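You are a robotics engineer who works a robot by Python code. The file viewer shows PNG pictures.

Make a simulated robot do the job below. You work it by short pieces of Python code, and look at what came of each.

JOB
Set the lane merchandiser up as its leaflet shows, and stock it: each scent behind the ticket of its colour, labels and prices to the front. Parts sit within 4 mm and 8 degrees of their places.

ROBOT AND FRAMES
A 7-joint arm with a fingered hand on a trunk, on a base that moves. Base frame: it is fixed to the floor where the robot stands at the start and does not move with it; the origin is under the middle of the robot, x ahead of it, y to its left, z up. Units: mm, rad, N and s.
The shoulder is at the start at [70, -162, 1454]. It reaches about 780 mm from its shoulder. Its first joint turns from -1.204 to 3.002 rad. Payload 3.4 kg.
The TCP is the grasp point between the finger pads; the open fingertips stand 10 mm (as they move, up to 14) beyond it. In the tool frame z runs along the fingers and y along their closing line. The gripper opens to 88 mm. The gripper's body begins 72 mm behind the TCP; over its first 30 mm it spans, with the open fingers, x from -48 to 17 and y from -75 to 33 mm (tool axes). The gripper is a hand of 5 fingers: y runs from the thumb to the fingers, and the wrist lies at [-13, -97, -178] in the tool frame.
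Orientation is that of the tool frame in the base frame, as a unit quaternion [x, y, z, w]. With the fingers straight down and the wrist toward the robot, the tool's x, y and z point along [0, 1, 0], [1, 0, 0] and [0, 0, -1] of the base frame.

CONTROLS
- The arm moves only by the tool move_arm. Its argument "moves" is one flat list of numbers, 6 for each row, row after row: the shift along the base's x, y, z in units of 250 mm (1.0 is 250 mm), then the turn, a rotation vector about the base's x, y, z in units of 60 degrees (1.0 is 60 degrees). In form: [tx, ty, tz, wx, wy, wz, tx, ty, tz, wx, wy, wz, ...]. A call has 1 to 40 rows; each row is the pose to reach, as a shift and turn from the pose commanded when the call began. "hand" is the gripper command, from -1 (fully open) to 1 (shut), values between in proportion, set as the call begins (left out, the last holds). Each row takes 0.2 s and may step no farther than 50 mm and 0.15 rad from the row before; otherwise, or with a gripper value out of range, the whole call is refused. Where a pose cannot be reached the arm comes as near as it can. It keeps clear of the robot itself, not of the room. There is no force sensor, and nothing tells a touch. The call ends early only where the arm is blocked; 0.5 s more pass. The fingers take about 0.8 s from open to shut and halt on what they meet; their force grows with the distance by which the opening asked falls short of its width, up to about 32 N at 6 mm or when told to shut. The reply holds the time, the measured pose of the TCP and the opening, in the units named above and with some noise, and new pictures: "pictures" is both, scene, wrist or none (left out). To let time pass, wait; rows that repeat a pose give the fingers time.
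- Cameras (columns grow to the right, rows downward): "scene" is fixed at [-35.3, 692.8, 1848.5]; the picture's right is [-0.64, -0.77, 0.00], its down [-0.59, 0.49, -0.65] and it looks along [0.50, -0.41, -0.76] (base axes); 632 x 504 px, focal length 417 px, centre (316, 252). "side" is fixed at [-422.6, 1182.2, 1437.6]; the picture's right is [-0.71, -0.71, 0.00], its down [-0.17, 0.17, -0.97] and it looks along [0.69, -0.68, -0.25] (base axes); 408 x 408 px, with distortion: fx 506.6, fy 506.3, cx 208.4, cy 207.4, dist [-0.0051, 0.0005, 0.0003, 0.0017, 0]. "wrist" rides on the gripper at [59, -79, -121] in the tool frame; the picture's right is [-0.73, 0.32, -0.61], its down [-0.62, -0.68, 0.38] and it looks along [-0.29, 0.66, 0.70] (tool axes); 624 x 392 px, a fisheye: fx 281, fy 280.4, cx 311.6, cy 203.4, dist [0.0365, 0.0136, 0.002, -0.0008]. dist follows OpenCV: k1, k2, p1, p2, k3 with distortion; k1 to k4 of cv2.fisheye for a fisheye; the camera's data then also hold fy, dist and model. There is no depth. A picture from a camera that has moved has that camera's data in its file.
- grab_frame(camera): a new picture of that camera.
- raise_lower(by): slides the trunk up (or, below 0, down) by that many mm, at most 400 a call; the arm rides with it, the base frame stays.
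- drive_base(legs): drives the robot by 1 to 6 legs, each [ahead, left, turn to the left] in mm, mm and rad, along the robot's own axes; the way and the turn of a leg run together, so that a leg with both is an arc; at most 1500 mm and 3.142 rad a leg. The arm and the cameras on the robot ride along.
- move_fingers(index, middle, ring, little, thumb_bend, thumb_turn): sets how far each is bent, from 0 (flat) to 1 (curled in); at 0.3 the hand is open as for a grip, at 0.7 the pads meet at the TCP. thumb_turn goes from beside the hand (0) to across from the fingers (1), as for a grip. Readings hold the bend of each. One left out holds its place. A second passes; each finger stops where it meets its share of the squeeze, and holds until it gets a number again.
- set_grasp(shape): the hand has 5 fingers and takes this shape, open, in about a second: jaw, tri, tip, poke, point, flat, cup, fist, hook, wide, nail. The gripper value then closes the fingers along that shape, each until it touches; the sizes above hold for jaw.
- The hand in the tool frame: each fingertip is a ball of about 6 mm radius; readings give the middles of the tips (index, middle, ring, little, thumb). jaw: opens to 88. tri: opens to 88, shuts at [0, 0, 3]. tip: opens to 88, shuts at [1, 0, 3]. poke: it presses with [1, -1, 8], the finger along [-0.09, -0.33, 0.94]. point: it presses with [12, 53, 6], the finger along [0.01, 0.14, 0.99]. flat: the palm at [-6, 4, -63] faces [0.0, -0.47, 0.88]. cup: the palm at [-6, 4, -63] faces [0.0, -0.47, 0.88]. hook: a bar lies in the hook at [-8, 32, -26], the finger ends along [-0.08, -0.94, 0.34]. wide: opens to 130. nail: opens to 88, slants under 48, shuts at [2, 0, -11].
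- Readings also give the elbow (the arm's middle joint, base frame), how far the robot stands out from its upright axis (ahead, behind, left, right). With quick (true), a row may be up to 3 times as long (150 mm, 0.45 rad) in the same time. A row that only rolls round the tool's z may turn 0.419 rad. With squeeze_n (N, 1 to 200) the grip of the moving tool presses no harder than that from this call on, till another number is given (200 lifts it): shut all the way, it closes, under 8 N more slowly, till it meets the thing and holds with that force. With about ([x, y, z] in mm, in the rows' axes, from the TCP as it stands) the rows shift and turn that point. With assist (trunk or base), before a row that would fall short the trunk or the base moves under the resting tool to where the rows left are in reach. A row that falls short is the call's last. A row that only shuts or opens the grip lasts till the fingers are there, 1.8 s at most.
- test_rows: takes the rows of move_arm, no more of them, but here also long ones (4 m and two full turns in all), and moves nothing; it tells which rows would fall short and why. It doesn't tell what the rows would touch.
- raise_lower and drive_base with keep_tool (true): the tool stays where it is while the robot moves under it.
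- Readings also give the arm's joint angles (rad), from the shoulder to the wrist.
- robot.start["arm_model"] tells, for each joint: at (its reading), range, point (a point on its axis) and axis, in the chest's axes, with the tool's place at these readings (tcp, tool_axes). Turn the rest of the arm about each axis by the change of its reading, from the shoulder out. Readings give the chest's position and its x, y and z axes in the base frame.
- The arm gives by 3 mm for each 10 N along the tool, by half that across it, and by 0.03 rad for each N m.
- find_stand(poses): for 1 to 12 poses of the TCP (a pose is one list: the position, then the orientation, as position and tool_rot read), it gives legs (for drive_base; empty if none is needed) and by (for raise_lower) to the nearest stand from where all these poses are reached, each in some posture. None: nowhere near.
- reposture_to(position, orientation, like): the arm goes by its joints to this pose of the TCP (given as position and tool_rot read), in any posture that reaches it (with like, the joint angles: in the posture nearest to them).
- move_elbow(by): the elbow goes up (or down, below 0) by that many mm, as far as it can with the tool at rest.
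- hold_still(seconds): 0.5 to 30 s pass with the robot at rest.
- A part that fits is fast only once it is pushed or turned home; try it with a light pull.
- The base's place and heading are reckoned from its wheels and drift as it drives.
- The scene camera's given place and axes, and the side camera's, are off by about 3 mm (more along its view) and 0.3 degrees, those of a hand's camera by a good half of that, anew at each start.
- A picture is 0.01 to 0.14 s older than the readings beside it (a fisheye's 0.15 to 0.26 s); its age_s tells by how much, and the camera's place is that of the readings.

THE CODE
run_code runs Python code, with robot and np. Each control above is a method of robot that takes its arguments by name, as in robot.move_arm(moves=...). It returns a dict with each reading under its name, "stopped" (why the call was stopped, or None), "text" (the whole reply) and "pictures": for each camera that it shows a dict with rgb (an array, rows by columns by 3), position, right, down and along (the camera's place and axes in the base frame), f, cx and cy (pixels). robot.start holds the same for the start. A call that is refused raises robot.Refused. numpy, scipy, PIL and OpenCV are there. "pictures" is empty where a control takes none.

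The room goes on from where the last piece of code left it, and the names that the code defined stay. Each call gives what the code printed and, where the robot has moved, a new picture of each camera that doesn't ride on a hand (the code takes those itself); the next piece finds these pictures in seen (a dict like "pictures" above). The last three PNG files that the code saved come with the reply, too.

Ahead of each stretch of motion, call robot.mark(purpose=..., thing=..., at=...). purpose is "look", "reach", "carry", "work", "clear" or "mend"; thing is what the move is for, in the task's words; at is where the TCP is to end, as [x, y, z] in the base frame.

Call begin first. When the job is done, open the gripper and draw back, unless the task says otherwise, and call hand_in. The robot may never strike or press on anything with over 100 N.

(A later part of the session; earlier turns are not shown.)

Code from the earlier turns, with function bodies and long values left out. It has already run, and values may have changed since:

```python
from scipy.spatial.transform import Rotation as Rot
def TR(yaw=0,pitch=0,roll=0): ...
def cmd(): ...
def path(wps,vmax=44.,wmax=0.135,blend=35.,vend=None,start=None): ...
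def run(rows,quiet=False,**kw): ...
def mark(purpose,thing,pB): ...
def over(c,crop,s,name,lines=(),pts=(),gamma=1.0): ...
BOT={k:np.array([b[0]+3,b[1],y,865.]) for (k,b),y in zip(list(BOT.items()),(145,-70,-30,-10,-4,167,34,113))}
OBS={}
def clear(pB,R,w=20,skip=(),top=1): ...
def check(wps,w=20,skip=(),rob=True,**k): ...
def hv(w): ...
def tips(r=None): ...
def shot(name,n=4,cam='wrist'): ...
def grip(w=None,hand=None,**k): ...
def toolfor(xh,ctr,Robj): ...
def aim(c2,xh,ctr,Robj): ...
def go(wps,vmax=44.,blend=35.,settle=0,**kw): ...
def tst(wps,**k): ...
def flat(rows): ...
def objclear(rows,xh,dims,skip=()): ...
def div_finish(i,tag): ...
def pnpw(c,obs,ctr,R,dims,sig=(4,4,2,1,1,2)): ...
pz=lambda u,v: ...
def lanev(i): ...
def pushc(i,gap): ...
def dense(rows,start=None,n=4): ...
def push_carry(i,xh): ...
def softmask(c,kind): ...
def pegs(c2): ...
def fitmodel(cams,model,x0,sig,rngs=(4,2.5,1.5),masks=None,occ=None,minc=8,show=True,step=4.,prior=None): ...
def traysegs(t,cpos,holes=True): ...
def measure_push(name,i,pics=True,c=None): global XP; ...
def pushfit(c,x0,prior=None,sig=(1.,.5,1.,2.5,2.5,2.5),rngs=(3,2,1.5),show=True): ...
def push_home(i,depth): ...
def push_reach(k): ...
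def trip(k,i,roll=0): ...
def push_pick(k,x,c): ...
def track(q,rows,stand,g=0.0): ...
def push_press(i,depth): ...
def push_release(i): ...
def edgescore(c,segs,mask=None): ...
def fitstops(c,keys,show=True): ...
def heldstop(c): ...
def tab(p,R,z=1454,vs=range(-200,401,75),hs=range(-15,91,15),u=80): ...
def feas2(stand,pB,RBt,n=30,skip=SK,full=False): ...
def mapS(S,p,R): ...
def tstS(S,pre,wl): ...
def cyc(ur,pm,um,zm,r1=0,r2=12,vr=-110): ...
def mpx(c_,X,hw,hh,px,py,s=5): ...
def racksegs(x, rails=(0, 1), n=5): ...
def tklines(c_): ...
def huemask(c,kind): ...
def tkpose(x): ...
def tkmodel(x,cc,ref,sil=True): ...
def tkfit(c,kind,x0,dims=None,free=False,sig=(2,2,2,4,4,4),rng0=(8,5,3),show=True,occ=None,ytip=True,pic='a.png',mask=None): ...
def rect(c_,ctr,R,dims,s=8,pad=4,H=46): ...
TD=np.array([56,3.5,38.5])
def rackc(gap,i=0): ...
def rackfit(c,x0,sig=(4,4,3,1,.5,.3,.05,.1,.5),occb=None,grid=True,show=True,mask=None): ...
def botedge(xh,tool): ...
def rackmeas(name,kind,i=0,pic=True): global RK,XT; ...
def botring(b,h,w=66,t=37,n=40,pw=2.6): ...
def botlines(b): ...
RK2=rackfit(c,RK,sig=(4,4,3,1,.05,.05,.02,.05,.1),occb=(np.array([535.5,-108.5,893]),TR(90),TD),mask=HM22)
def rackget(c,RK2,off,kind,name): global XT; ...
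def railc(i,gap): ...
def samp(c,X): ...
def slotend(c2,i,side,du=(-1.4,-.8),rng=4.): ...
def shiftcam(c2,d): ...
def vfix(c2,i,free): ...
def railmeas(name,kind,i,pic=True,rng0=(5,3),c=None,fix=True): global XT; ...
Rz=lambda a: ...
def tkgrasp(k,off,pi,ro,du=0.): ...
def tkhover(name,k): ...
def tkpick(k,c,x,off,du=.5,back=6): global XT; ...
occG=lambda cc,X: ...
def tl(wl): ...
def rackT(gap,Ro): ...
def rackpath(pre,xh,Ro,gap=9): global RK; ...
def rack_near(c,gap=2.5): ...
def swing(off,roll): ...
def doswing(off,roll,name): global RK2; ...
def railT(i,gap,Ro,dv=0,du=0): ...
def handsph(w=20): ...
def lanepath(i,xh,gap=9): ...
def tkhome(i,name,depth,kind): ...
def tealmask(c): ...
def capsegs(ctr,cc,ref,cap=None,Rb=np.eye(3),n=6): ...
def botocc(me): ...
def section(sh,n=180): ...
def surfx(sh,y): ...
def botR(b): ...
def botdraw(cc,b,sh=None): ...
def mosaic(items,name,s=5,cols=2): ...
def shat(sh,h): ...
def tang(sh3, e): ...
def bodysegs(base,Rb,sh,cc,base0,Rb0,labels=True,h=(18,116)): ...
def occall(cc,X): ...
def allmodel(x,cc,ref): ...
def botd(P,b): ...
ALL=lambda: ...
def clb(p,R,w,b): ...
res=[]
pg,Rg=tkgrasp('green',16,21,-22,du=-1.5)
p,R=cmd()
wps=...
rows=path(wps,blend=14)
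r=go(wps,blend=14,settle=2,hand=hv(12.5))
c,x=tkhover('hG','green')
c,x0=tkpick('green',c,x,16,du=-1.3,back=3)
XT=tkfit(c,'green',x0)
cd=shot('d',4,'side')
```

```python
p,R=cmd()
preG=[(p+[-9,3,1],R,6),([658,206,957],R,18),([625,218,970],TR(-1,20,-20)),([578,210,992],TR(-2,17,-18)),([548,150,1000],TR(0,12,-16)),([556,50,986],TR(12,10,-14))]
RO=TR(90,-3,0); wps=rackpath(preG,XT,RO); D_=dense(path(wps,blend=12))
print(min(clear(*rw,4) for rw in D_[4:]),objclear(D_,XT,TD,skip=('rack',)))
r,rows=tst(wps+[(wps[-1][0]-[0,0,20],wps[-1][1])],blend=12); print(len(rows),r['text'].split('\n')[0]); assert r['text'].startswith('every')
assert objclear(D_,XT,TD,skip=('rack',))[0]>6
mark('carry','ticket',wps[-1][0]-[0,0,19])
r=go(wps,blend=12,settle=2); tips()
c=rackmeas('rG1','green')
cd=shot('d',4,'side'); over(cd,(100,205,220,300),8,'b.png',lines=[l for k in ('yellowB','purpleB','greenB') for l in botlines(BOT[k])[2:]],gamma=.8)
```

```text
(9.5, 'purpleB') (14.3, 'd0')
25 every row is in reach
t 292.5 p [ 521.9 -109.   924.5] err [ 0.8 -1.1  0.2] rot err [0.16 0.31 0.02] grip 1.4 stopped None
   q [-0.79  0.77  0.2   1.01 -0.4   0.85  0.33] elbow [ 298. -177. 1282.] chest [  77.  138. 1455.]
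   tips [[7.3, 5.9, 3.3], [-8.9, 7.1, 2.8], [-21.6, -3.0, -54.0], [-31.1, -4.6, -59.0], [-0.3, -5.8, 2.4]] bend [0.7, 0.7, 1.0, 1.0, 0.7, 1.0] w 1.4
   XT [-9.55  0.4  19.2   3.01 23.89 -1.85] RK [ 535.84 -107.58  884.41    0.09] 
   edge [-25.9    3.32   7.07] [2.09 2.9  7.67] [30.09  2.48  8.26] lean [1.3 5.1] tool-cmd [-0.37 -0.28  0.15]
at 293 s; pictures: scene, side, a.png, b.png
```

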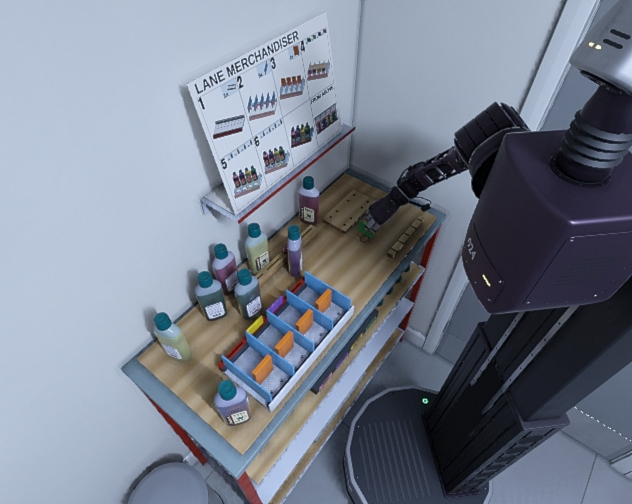

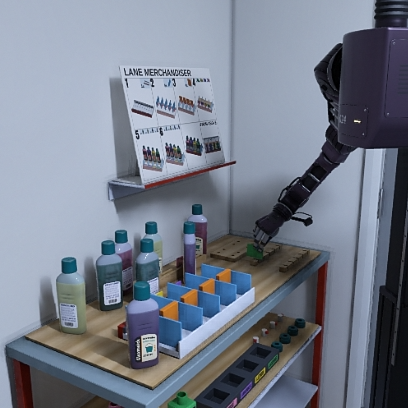

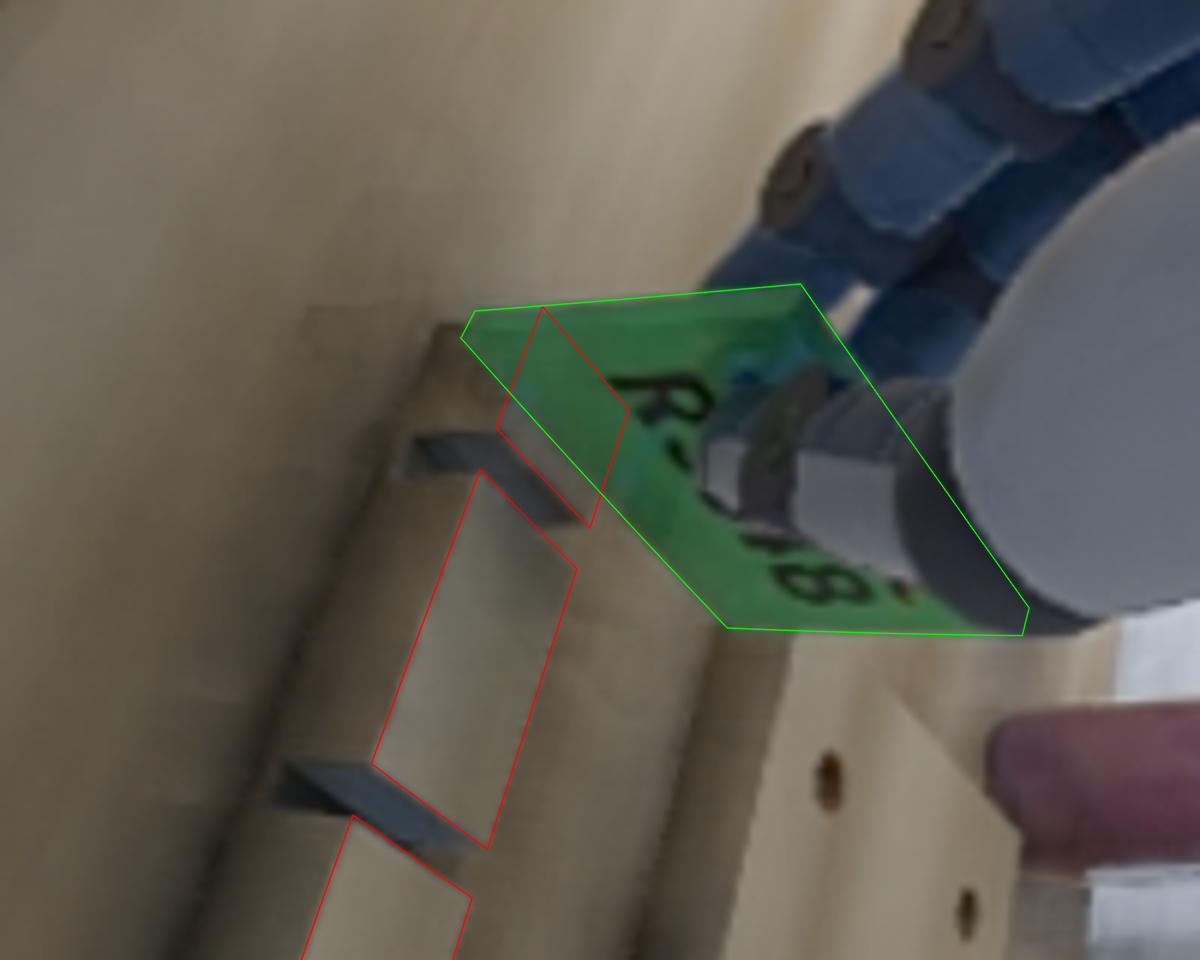

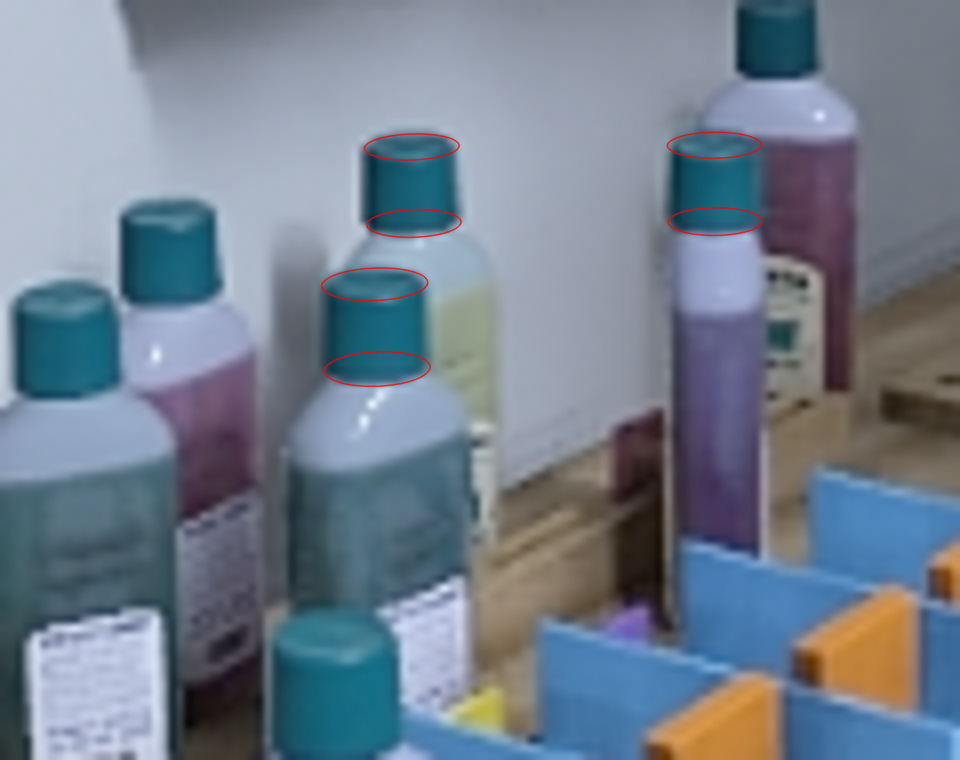

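```python
RO=TR(90); p,R=aim(c,XT,rackT(3,RO)+[0,0,0],RO)
go([(p+[0,0,2],R,6),(p,R,4)],blend=1,settle=2,quiet=True); tips()
c=rackmeas('rG2','green')
```

```text
tips [[7.3, 5.9, 3.3], [-7.0, 7.2, 3.3], [-21.6, -3.0, -54.0], [-31.1, -4.6, -59.0], [-0.3, -5.8, 2.4]] bend [0.7, 0.69, 1.0, 1.0, 0.7, 1.0] w 0.8
   XT [-9.29  0.38 19.19  5.01 25.34 -3.89] RK [ 536.11 -107.81  884.63    0.05] 
   edge [-28.03  -0.52   3.65] [-0.05  0.22  3.03] [27.93  0.97  2.4 ] lean [-1.2 -2.5] tool-cmd [0.44 0.59 0.42]
at 294 s; pictures: scene, side, a.png
```

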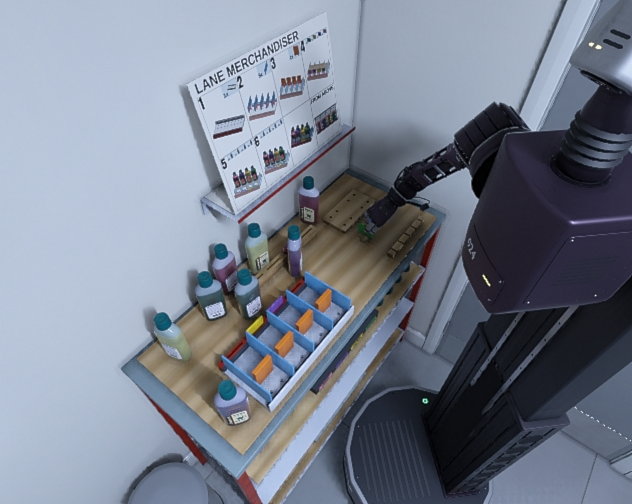

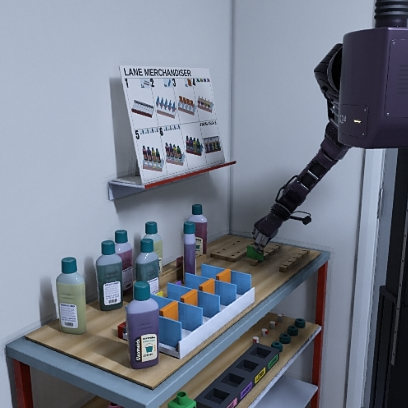

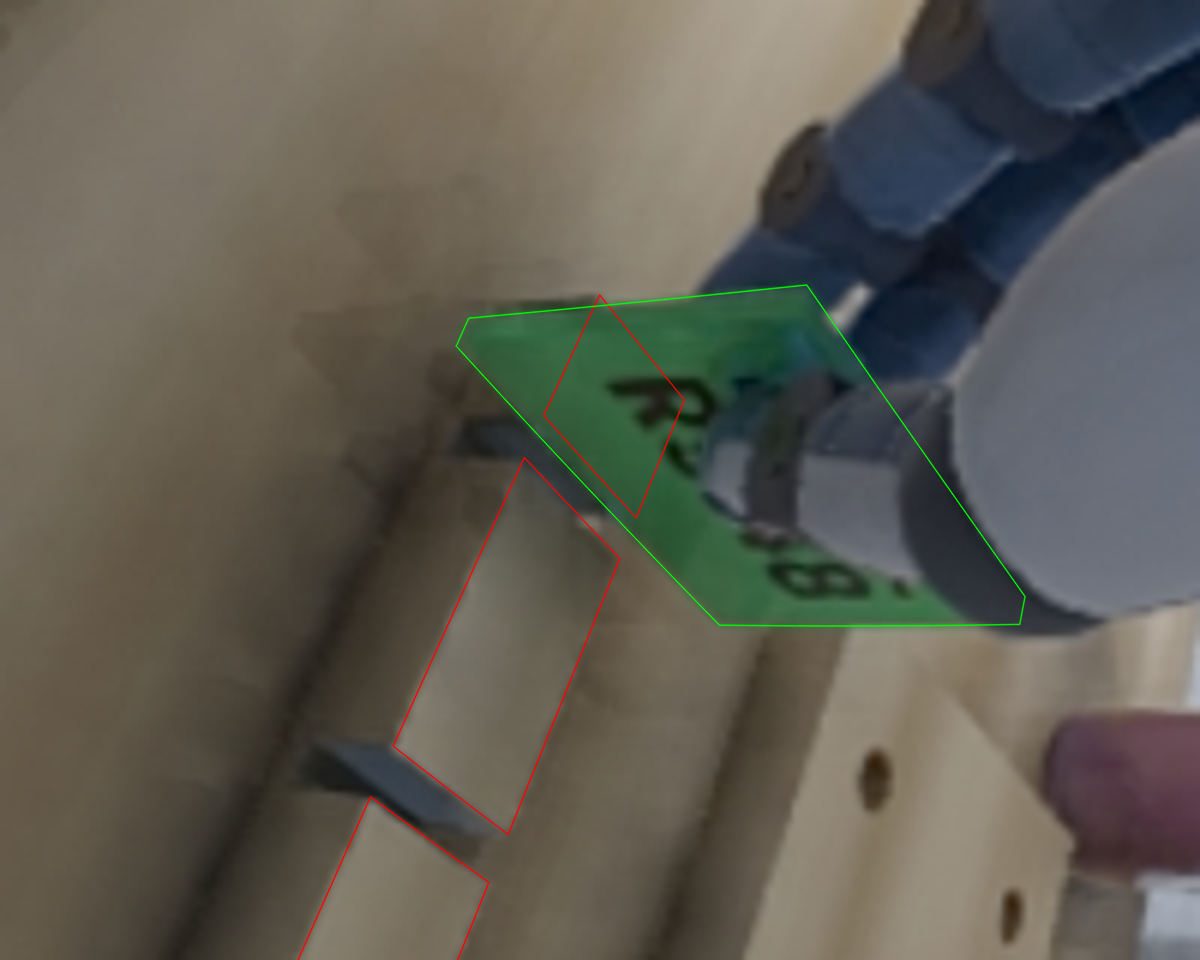

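```python
p,R=cmd(); p=p+[0,-.3,0]
run([(p-[0,0,d_],R) for d_ in (2,4.5,7,9,9)],quiet=True); tips()
c=rackmeas('rG3','green')
```

```text
tips [[7.3, 5.9, 3.3], [-7.0, 7.2, 3.3], [-21.6, -3.0, -54.0], [-31.1, -4.6, -59.0], [-0.3, -5.8, 2.4]] bend [0.7, 0.69, 1.0, 1.0, 0.7, 1.0] w 0.8
   XT [-9.26  0.35 19.23  4.95 25.31 -3.82] RK [ 535.89 -108.28  884.73    0.04] 
   edge [-27.46  -1.09  -5.36] [ 0.52 -0.37 -5.95] [28.51  0.34 -6.54] lean [-1.2 -2.3] tool-cmd [ 0.79 -0.21  0.58]
at 295 s; pictures: scene, side, a.png
```

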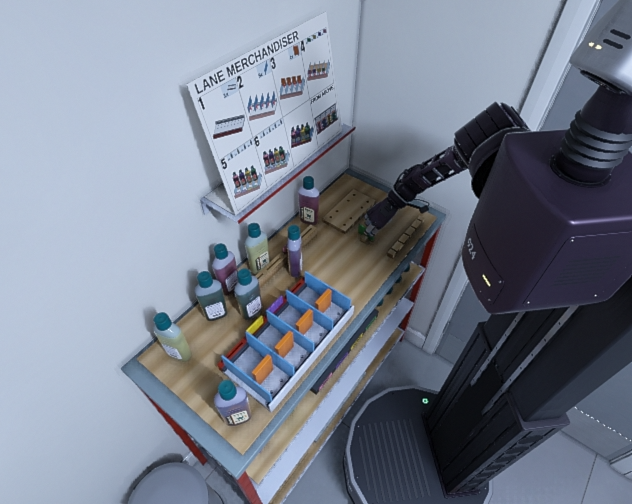

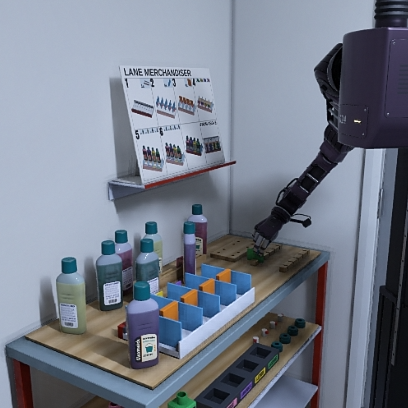

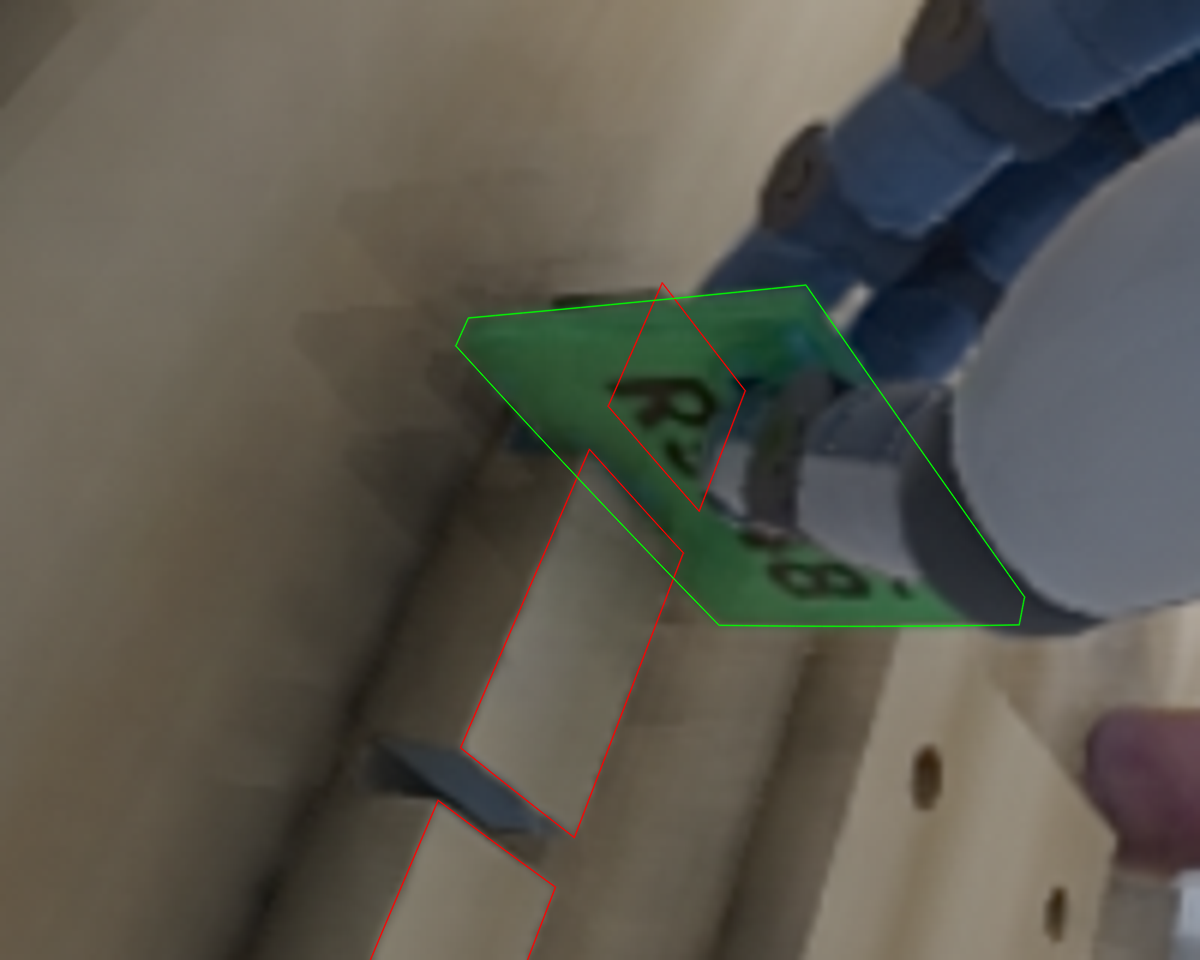

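```python
def rack_drop(d):
    p,R=cmd(); run([(p-[0,0,d*.6],R),(p-[0,0,d],R)],quiet=True)
    mark('clear','ticket',p+[0,0,20]); grip(26)
rack_drop(3.6)
def swing(off,roll):
    p,R=cmd(); ph=np.array([532.5+off,-109,934]); r0=np.degrees(np.arcsin(-R[2,0]*-1))
    return [(p+[0,0,26],R,20),([560,-108,947],TR(48,2,r0/2)),([585,-108,950],TR(0,0,0)),([568,-108,946],TR(-48,0,roll/2)),(ph,TR(-90,2,roll))]
print(np.degrees(np.arcsin(cmd()[1][2,0])))
c=doswing(3,11,'sG1')
```

```text
tips [[7.3, 19.7, 2.9], [-7.7, 19.6, 3.1], [-21.2, -4.5, -47.3], [-30.3, -8.9, -53.0], [0.3, -20.1, 2.7]] bend [0.58, 0.58, 0.96, 0.97, 0.59, 1.0] w 25.8
-24.132233059617143
27 every row is in reach
t 303.6 p [ 535.5 -108.1  934.6] err [0.  0.9 0.6] rot err [ 0.07 -0.23  0.08] grip 25.8 stopped None
   q [-0.33  0.17  0.66  1.62 -0.38 -1.41  1.87] elbow [ 233.  -27. 1161.] chest [  77.  138. 1454.]
   fit n [160] med|r| [0.12] sd [0.08 0.11 0.13 0.04 0.05 0.05 0.02 0.05 0.08]
[ 531.61 -108.3   883.58    0.08] [ 535.47 -107.18  934.62]
at 304 s; pictures: scene, side, a.png
```

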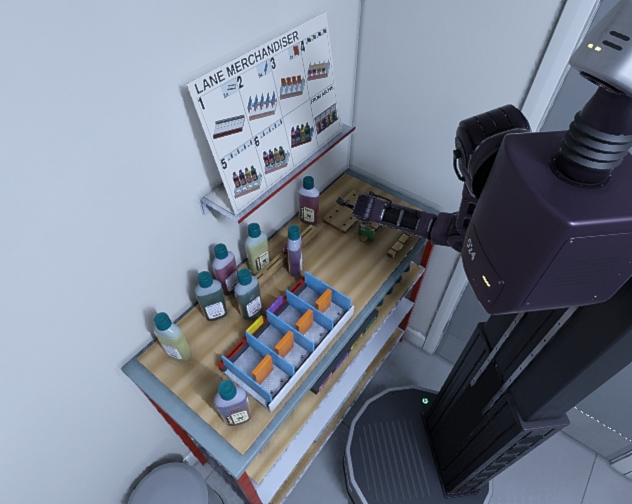

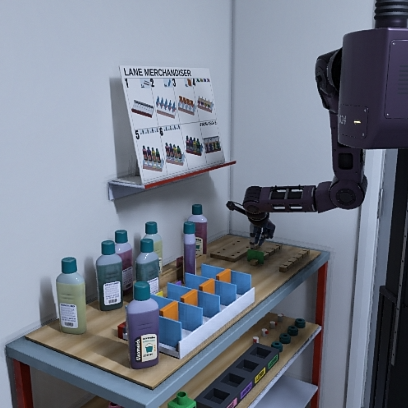

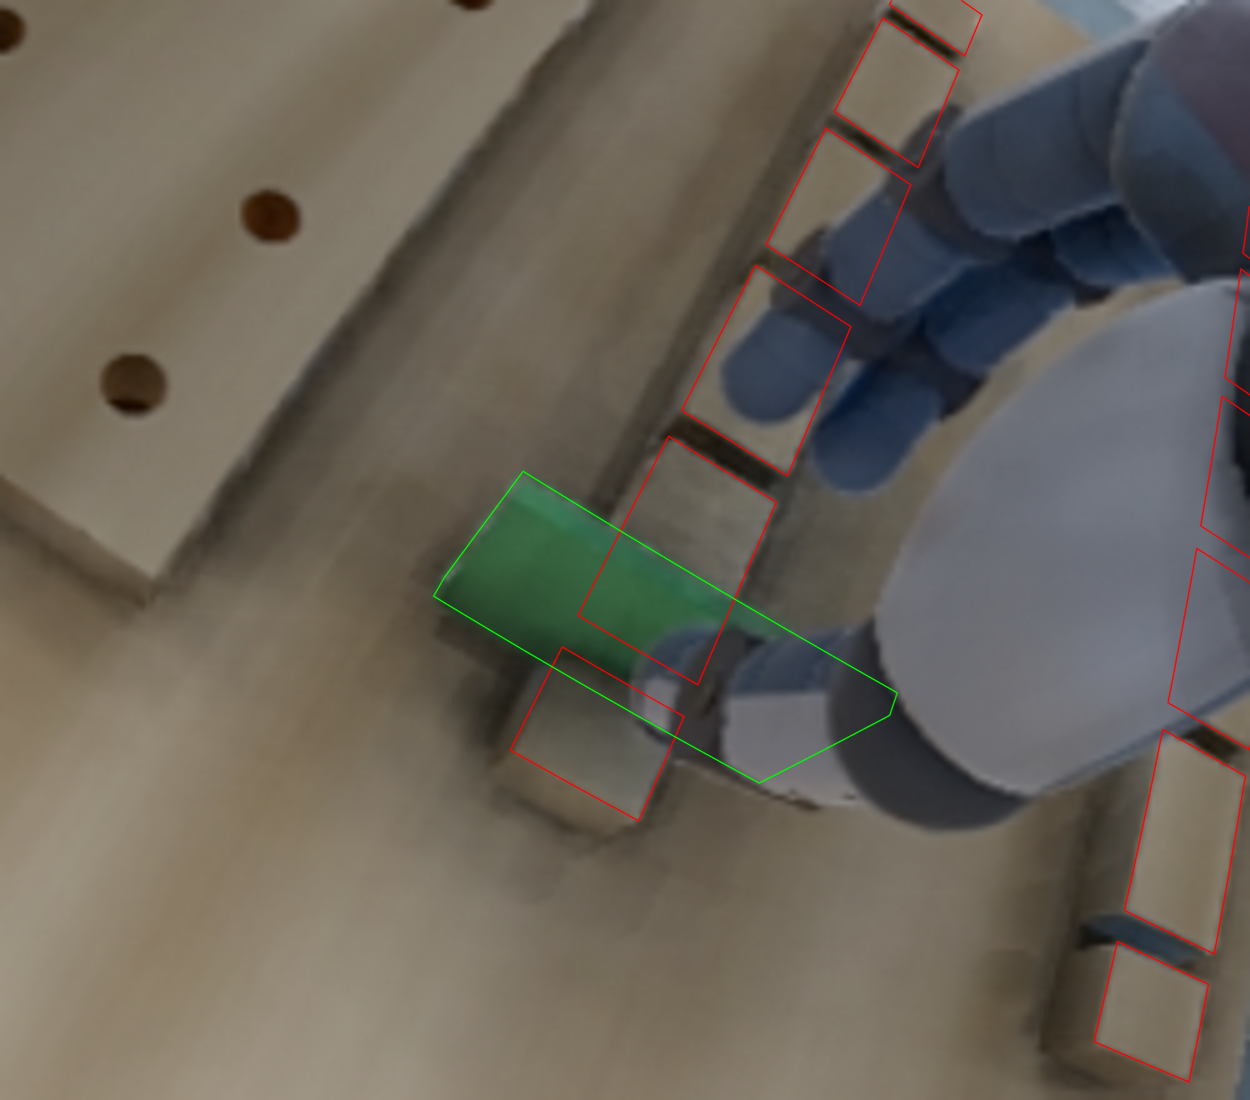

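```python
RK2[1]+=.7
c=rackget(c,RK2,3,'green','sG2')
wps=lanepath(3,XT)
check(wps,w=4,blend=12,skip=('rail',),rob=False); oc=objclear(dense(path(wps,blend=12)),XT,TD); print(oc); print(clear(wps[-1][0]+[0,4,-20],wps[-1][1],14,top=3))
r,rows=tst(wps+[(wps[-1][0]+[0,4,-24],wps[-1][1])],blend=12); print(len(rows),r['text'].split('\n')[0])
```

```text
t 304.5 p [ 536.1 -110.3  906. ] err [ 1.  -0.3  1.1] rot err [-0.07 -0.33  0.29] grip 25.8 stopped None
   q [-0.3   0.17  0.65  1.48 -0.41 -1.31  1.92] elbow [ 238.  -23. 1160.] chest [  77.  139. 1454.]
   tips [[7.2, 6.1, 3.6], [-7.2, 6.2, 2.8], [-21.1, -5.8, -47.8], [-30.9, -6.4, -52.8], [0.9, -6.8, 3.1]] bend [0.68, 0.7, 0.96, 0.97, 0.7, 1.0] w 0.1
t 307.5 p [ 534.8 -110.1  937.8] err [-0.3  0.   0.9] rot err [ 0.05 -0.22  0.3 ] grip 0.1 stopped None
   q [-0.33  0.16  0.68  1.63 -0.38 -1.41  1.85] elbow [ 230.  -29. 1162.] chest [  77.  139. 1454.]
   tips [[8.1, 5.0, 3.5], [-7.7, 5.9, 3.6], [-21.0, -6.5, -53.9], [-31.7, -5.7, -59.5], [0.9, -6.8, 3.1]] bend [0.69, 0.7, 1.0, 1.0, 0.7, 1.0] w 0.1
   fit n [85] med|r| [0.21] sd [0.23 0.46 0.79 0.31 0.3  0.25]
[ -5.33  -1.74  11.69   4.99 -11.     0.19] [-7.29  1.97 15.97  6.37 -8.52 -1.71]
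rows 24 marg 0.01 j 6 q2min -0.14 qend [ 0.39 -0.11 -0.18  0.99 -0.74 -1.01  1.31] hand (12.6, 'purpleA') arm 123
(6.5, 'd3')
[(-0.5, 'purpleA'), (5.8, 'd3'), (16.3, 'rail')]
25 every row is in reach
at 307 s; pictures: scene, side, a.png
```

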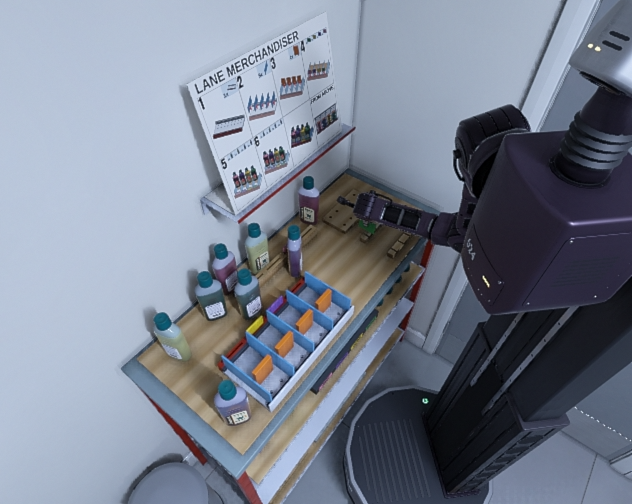

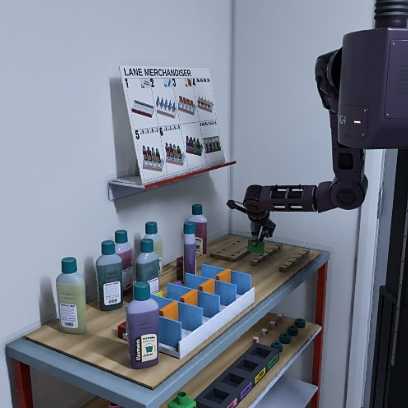

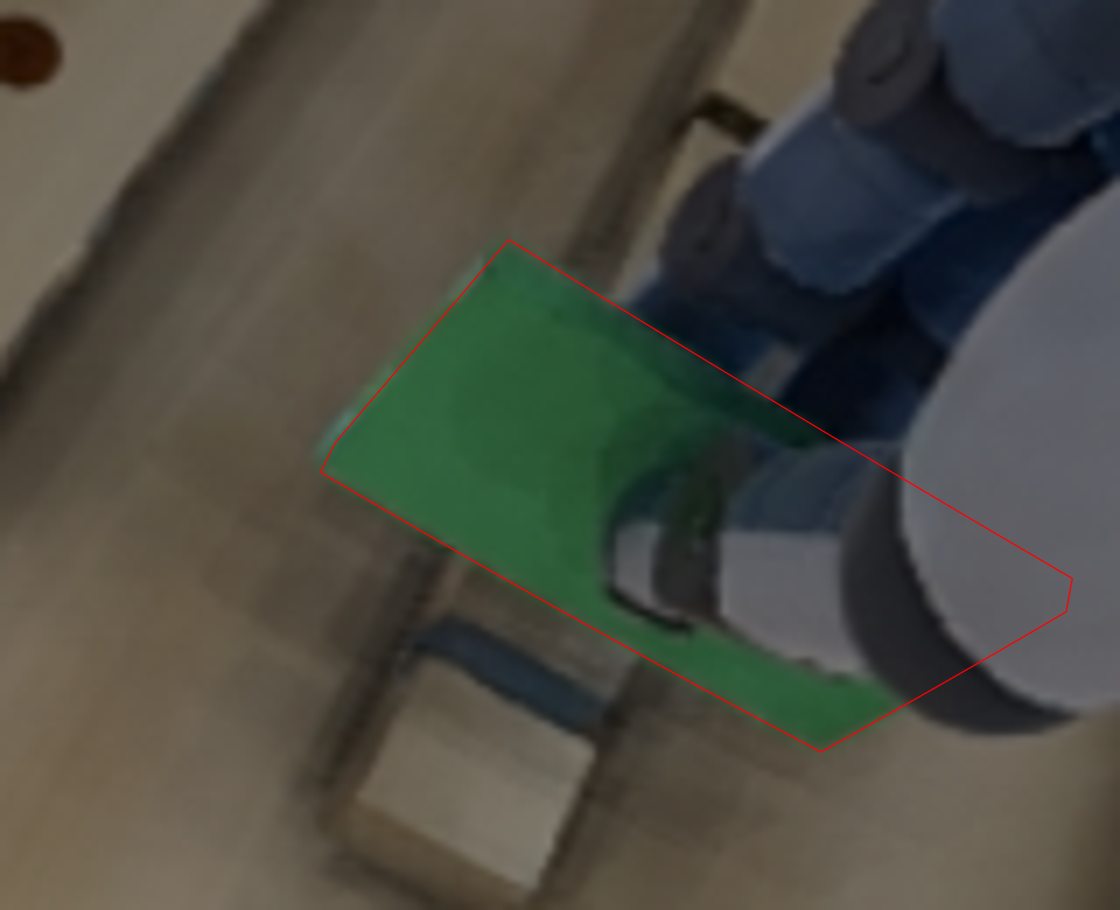

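```python
XT=tkfit(c,'green',np.array([-5.6,-.2,12.6,5.5,-9,-2.5]),rng0=(1.5,),sig=(1,.6,1,3,3,3)); print(XT)
RT_=TR(0,0,0)
def lanepath(i,xh,gap=9):
    pt,Rt=toolfor(xh,railT(i,gap,RT_,-2),RT_); pt=pt+[.5,-2.,-.5]
    w=[([572,-40,975],TR(-55,4,5)),([535,105,1002],TR(-18,8,5))]
    if i>0: w+=[([535,pt[1]-45,1002],TR(0,8,8))]
    return w+[([556,pt[1]+1,996],Rt,25),(pt+[-1,0,28],Rt,20),(pt,Rt,14)]
wps=lanepath(3,XT)
check(wps,w=4,blend=12,skip=('rail',),rob=False); oc=objclear(dense(path(wps,blend=12)),XT,TD); print(oc); print(clear(wps[-1][0]+[0,4,-18],wps[-1][1],14,top=3))
r,rows=tst(wps+[(wps[-1][0]+[0,4,-24],wps[-1][1])],blend=12); print(len(rows),r['text'].split('\n')[0])
```

```text
fit n [86] med|r| [0.2] sd [0.2  0.41 0.7  0.28 0.32 0.25]
[-6.39 -0.01 12.56  5.16 -8.98 -1.53]
rows 24 marg 0.01 j 6 q2min -0.11 qend [ 0.35 -0.07 -0.18  1.04 -0.66 -0.95  1.31] hand (13.4, 'd3') arm 137
(5.7, 'd3')
[(0.7, 'd3'), (13.8, 'rail'), (16.1, 'purpleA')]
25 every row is in reach
at 307 s; pictures: scene, side, a.png
```

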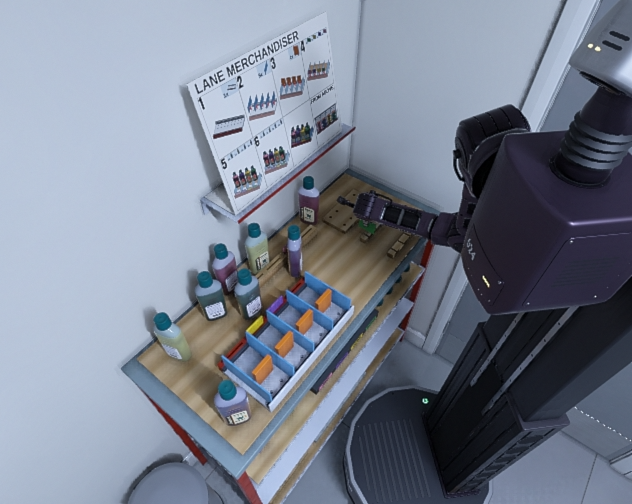

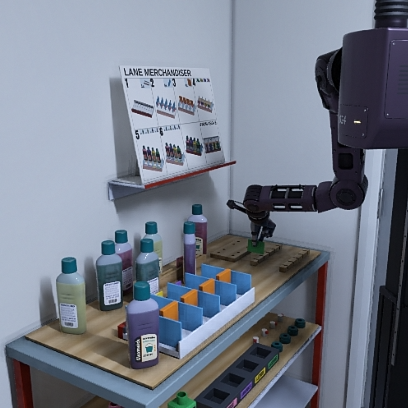

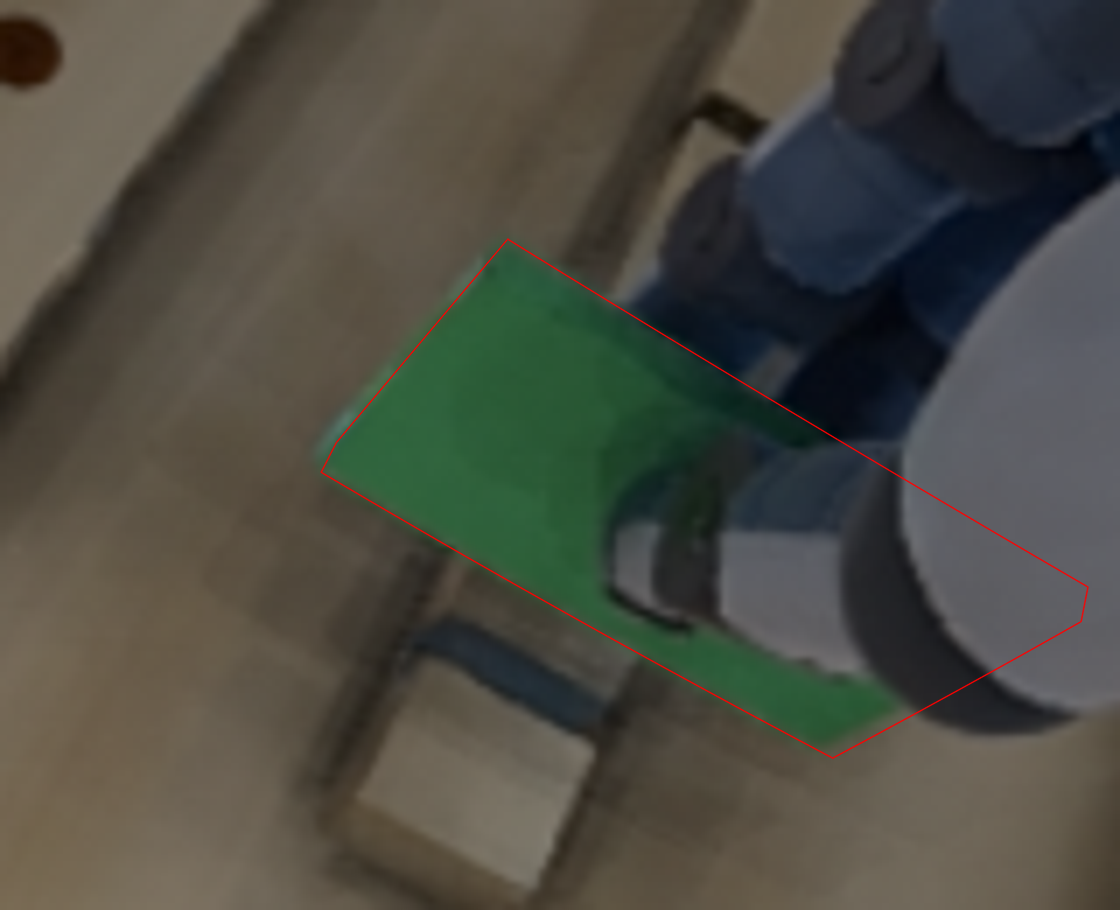

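```python
XT[0]+=1.1; wps=lanepath(3,XT)
mark('carry','ticket',wps[-1][0]-[0,0,19])
r=go(wps,blend=12,settle=2); tips()
c2=railmeas('tG1','green',3,rng0=(5,3))
```

```text
t 313.4 p [571.  428.7 937.5] err [-1.2  0.  -0.8] rot err [ 0.15  0.19 -0.12] grip 0.1 stopped None
   q [ 0.36  0.02 -0.34  1.06 -0.55 -1.01  1.41] elbow [ 334.  175. 1174.] chest [  78.  140. 1454.]
   tips [[7.5, 5.0, 3.9], [-7.7, 5.9, 3.6], [-21.2, -4.0, -55.6], [-30.8, -4.4, -60.1], [0.9, -6.8, 3.1]] bend [0.7, 0.7, 1.0, 1.0, 0.7, 1.0] w 0.1
   slot ends [(-0.47, 40)]
   XT [-5.61  0.28 13.57  4.06 -6.57 -3.79] e [ 0.05 -2.86 -2.45  0.02 -0.12 -0.04] 
   edge [-0.74 27.74  9.74] [ 0.39 -0.22  8.57] [  1.52 -28.17   7.4 ] lean [0.9 2.4] tool-cmd [-0.72  3.1   1.08] clear (14.8, 'd3')
at 313 s; pictures: scene, side, a.png
```

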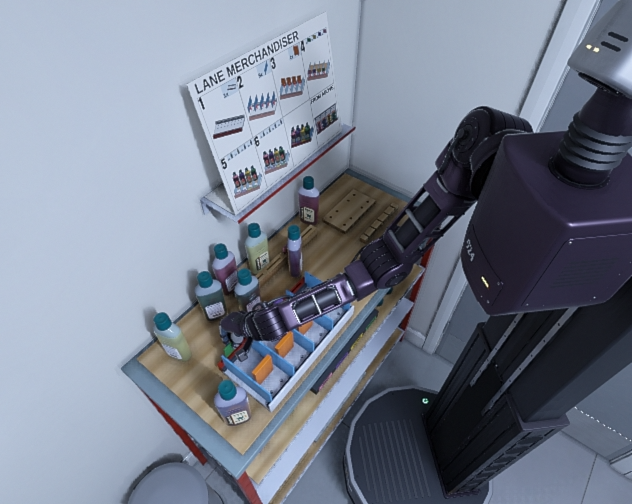

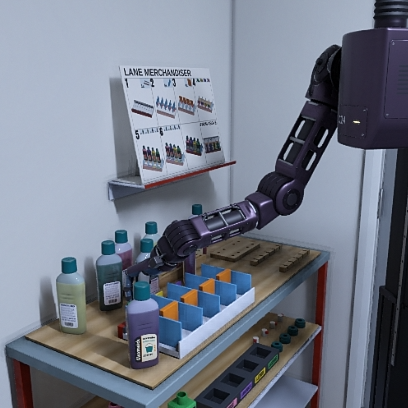

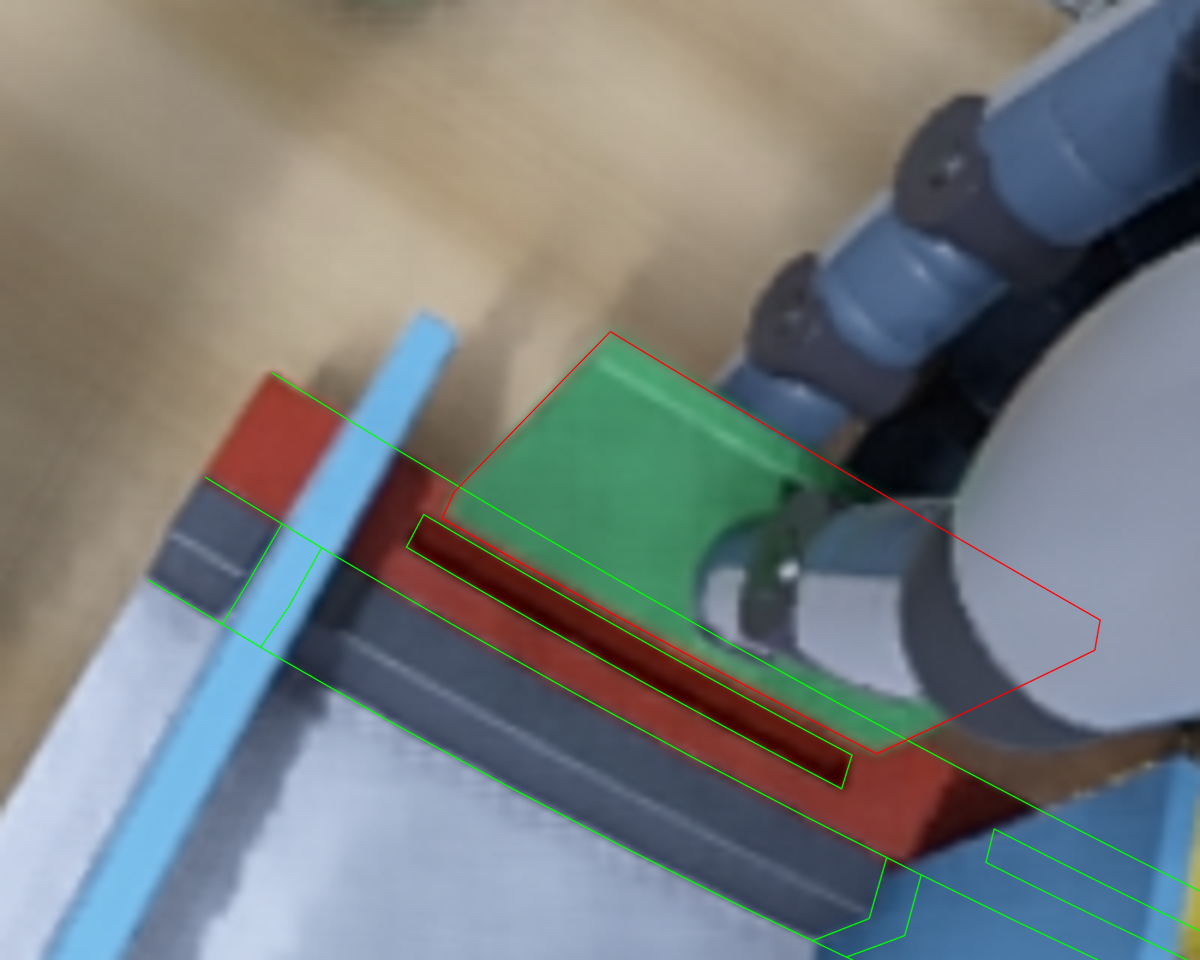

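```python
import inspect
p,R=aim(c2,XT,railc(3,2.5),TR(0))
p0,R0=cmd(); print(p0,p,np.degrees(Rot.from_matrix(R@R0.T).as_rotvec()))
pm=p+(c2['tool'][0]-c2['cmd'][0])
print(clear(pm,R,4,skip=('rail',),top=4), clear(pm-[0,0,12.5],R,16,skip=('rail',),top=4))
print(tl([(p,R),(p-[0,0,13],R)]))
```

```text
[572.22 428.64 938.24] [572.53 430.32 932.05] [-2.42  0.97 -2.3 ]
[(12.2, 'd3'), (13.8, 'purpleA'), (24.0, 'd4'), (30.2, 'r2')] [(1.0, 'd3'), (8.6, 'purpleA'), (19.0, 'r2'), (24.3, 'd4')]
every row is in reach
at 313 s; pictures: scene, side
```

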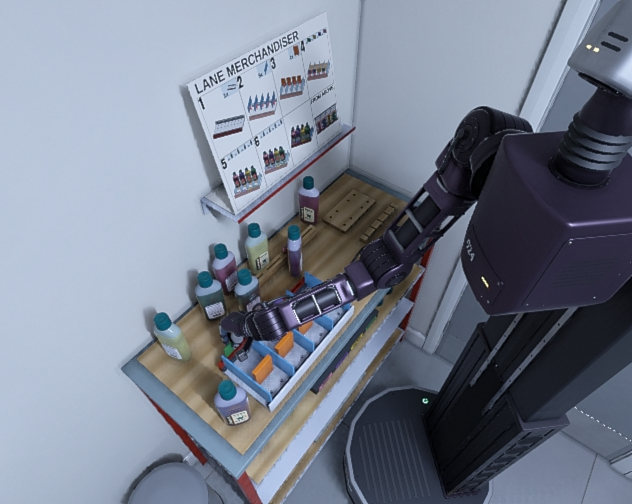

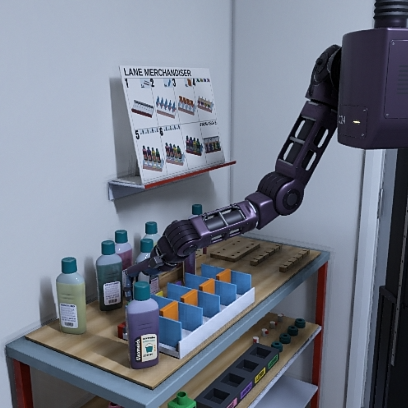

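```python
mark('carry','ticket',p)
go([(p+[0,0,1.5],R,7),(p,R,4)],blend=1,settle=2)
c2=railmeas('tG2','green',3,rng0=(3,))
```

```text
t 314.5 p [573.2 430.5 932.2] err [0.7 0.2 0.1] rot err [-0.17  0.2  -0.01] grip 0.1 stopped None
   q [ 0.42 -0.01 -0.34  0.96 -0.58 -1.04  1.43] elbow [ 334.  190. 1181.] chest [  78.  141. 1454.]
   slot ends [(-0.94, 39)]
   XT [-6.09  1.04 14.79  3.87 -6.9  -3.14] e [ 1.75 -2.29 -2.13 -0.02 -0.13 -0.  ] 
   edge [ 0.85 27.01  1.76] [ 0.49 -0.99  2.01] [  0.13 -28.98   2.26] lean [ 0.  -0.5] tool-cmd [-1.03  2.73  1.8 ] clear (12.9, 'd3')
at 315 s; pictures: scene, side, a.png
```

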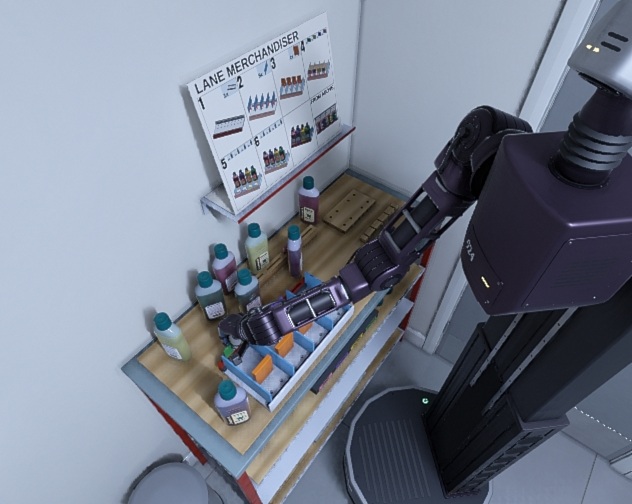

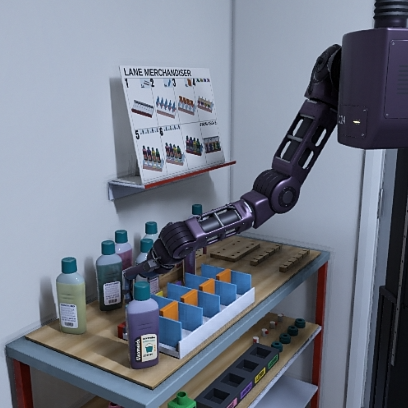

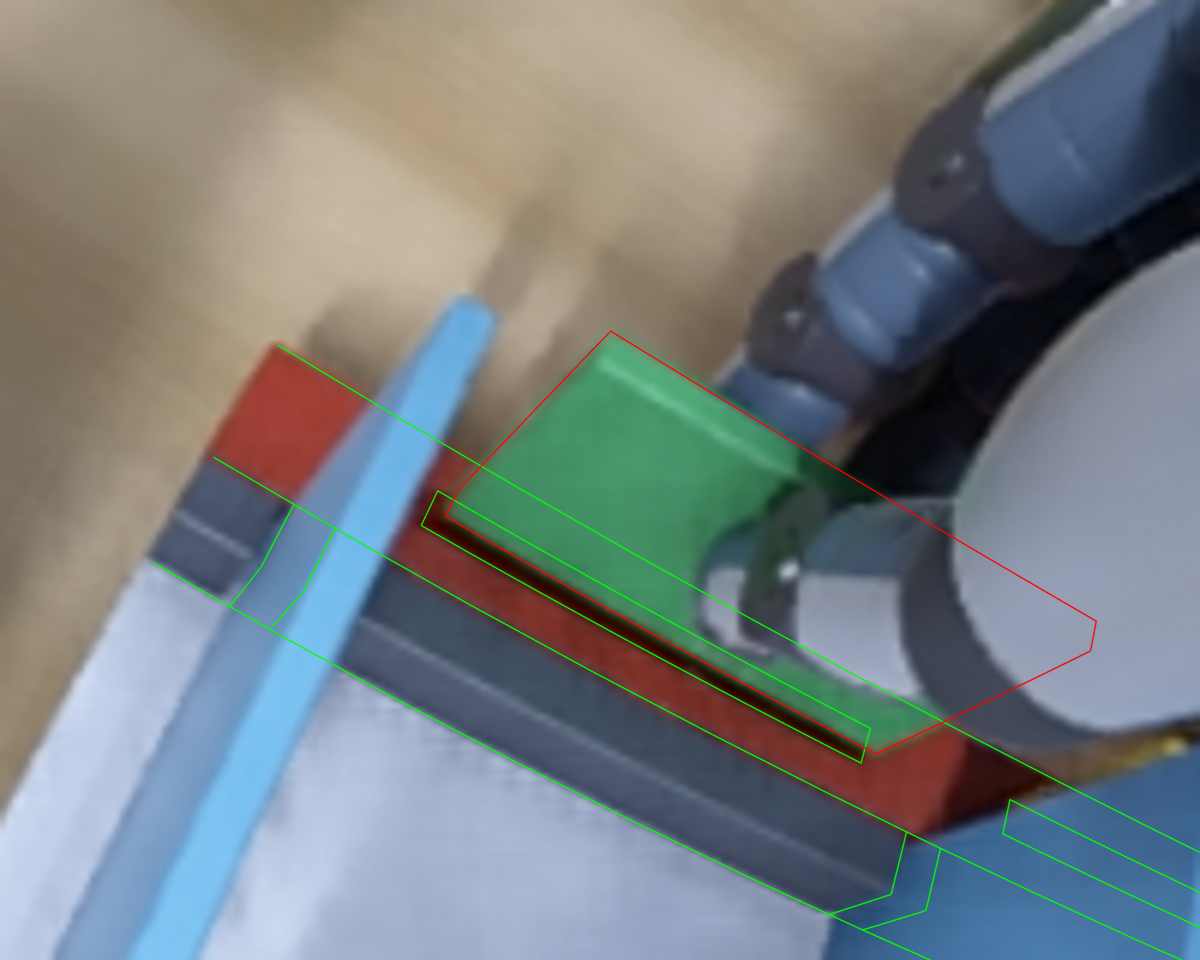

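```python
p,R=cmd()
R2=Rz(0.4)@R
q=p+[-.4,1.0,0]
mark('work','ticket',q-[0,0,12])
run([(q-[0,0,.3],R2),(q-[0,0,.8],R2),(q-[0,0,3],R2),(q-[0,0,5.5],R2),(q-[0,0,5.5],R2),(q-[0,0,5.5],R2)])
c2=railmeas('tG3','green',3,rng0=(3,),fix=False)
```

```text
t 315.8 p [572.8 432.7 927.1] err [0.7 1.4 0.5] rot err [-0.    0.33 -0.07] grip 0.1 stopped None
   q [ 0.42 -0.02 -0.34  0.92 -0.58 -1.01  1.45] elbow [ 338.  192. 1181.] chest [  78.  140. 1454.]
   XT [-6.61  2.39 15.38  0.87 -8.03 -2.67] e [ 1.12 -1.92 -2.77 -0.   -0.1   0.11] 
   edge [ 2.01 26.67 -4.69] [ 1.51 -1.32 -3.84] [  1.01 -29.3   -2.98] lean [ 2.9 -1.8] tool-cmd [-1.94  2.38  1.97] clear (7.6, 'd3')
at 316 s; pictures: scene, side, a.png
```

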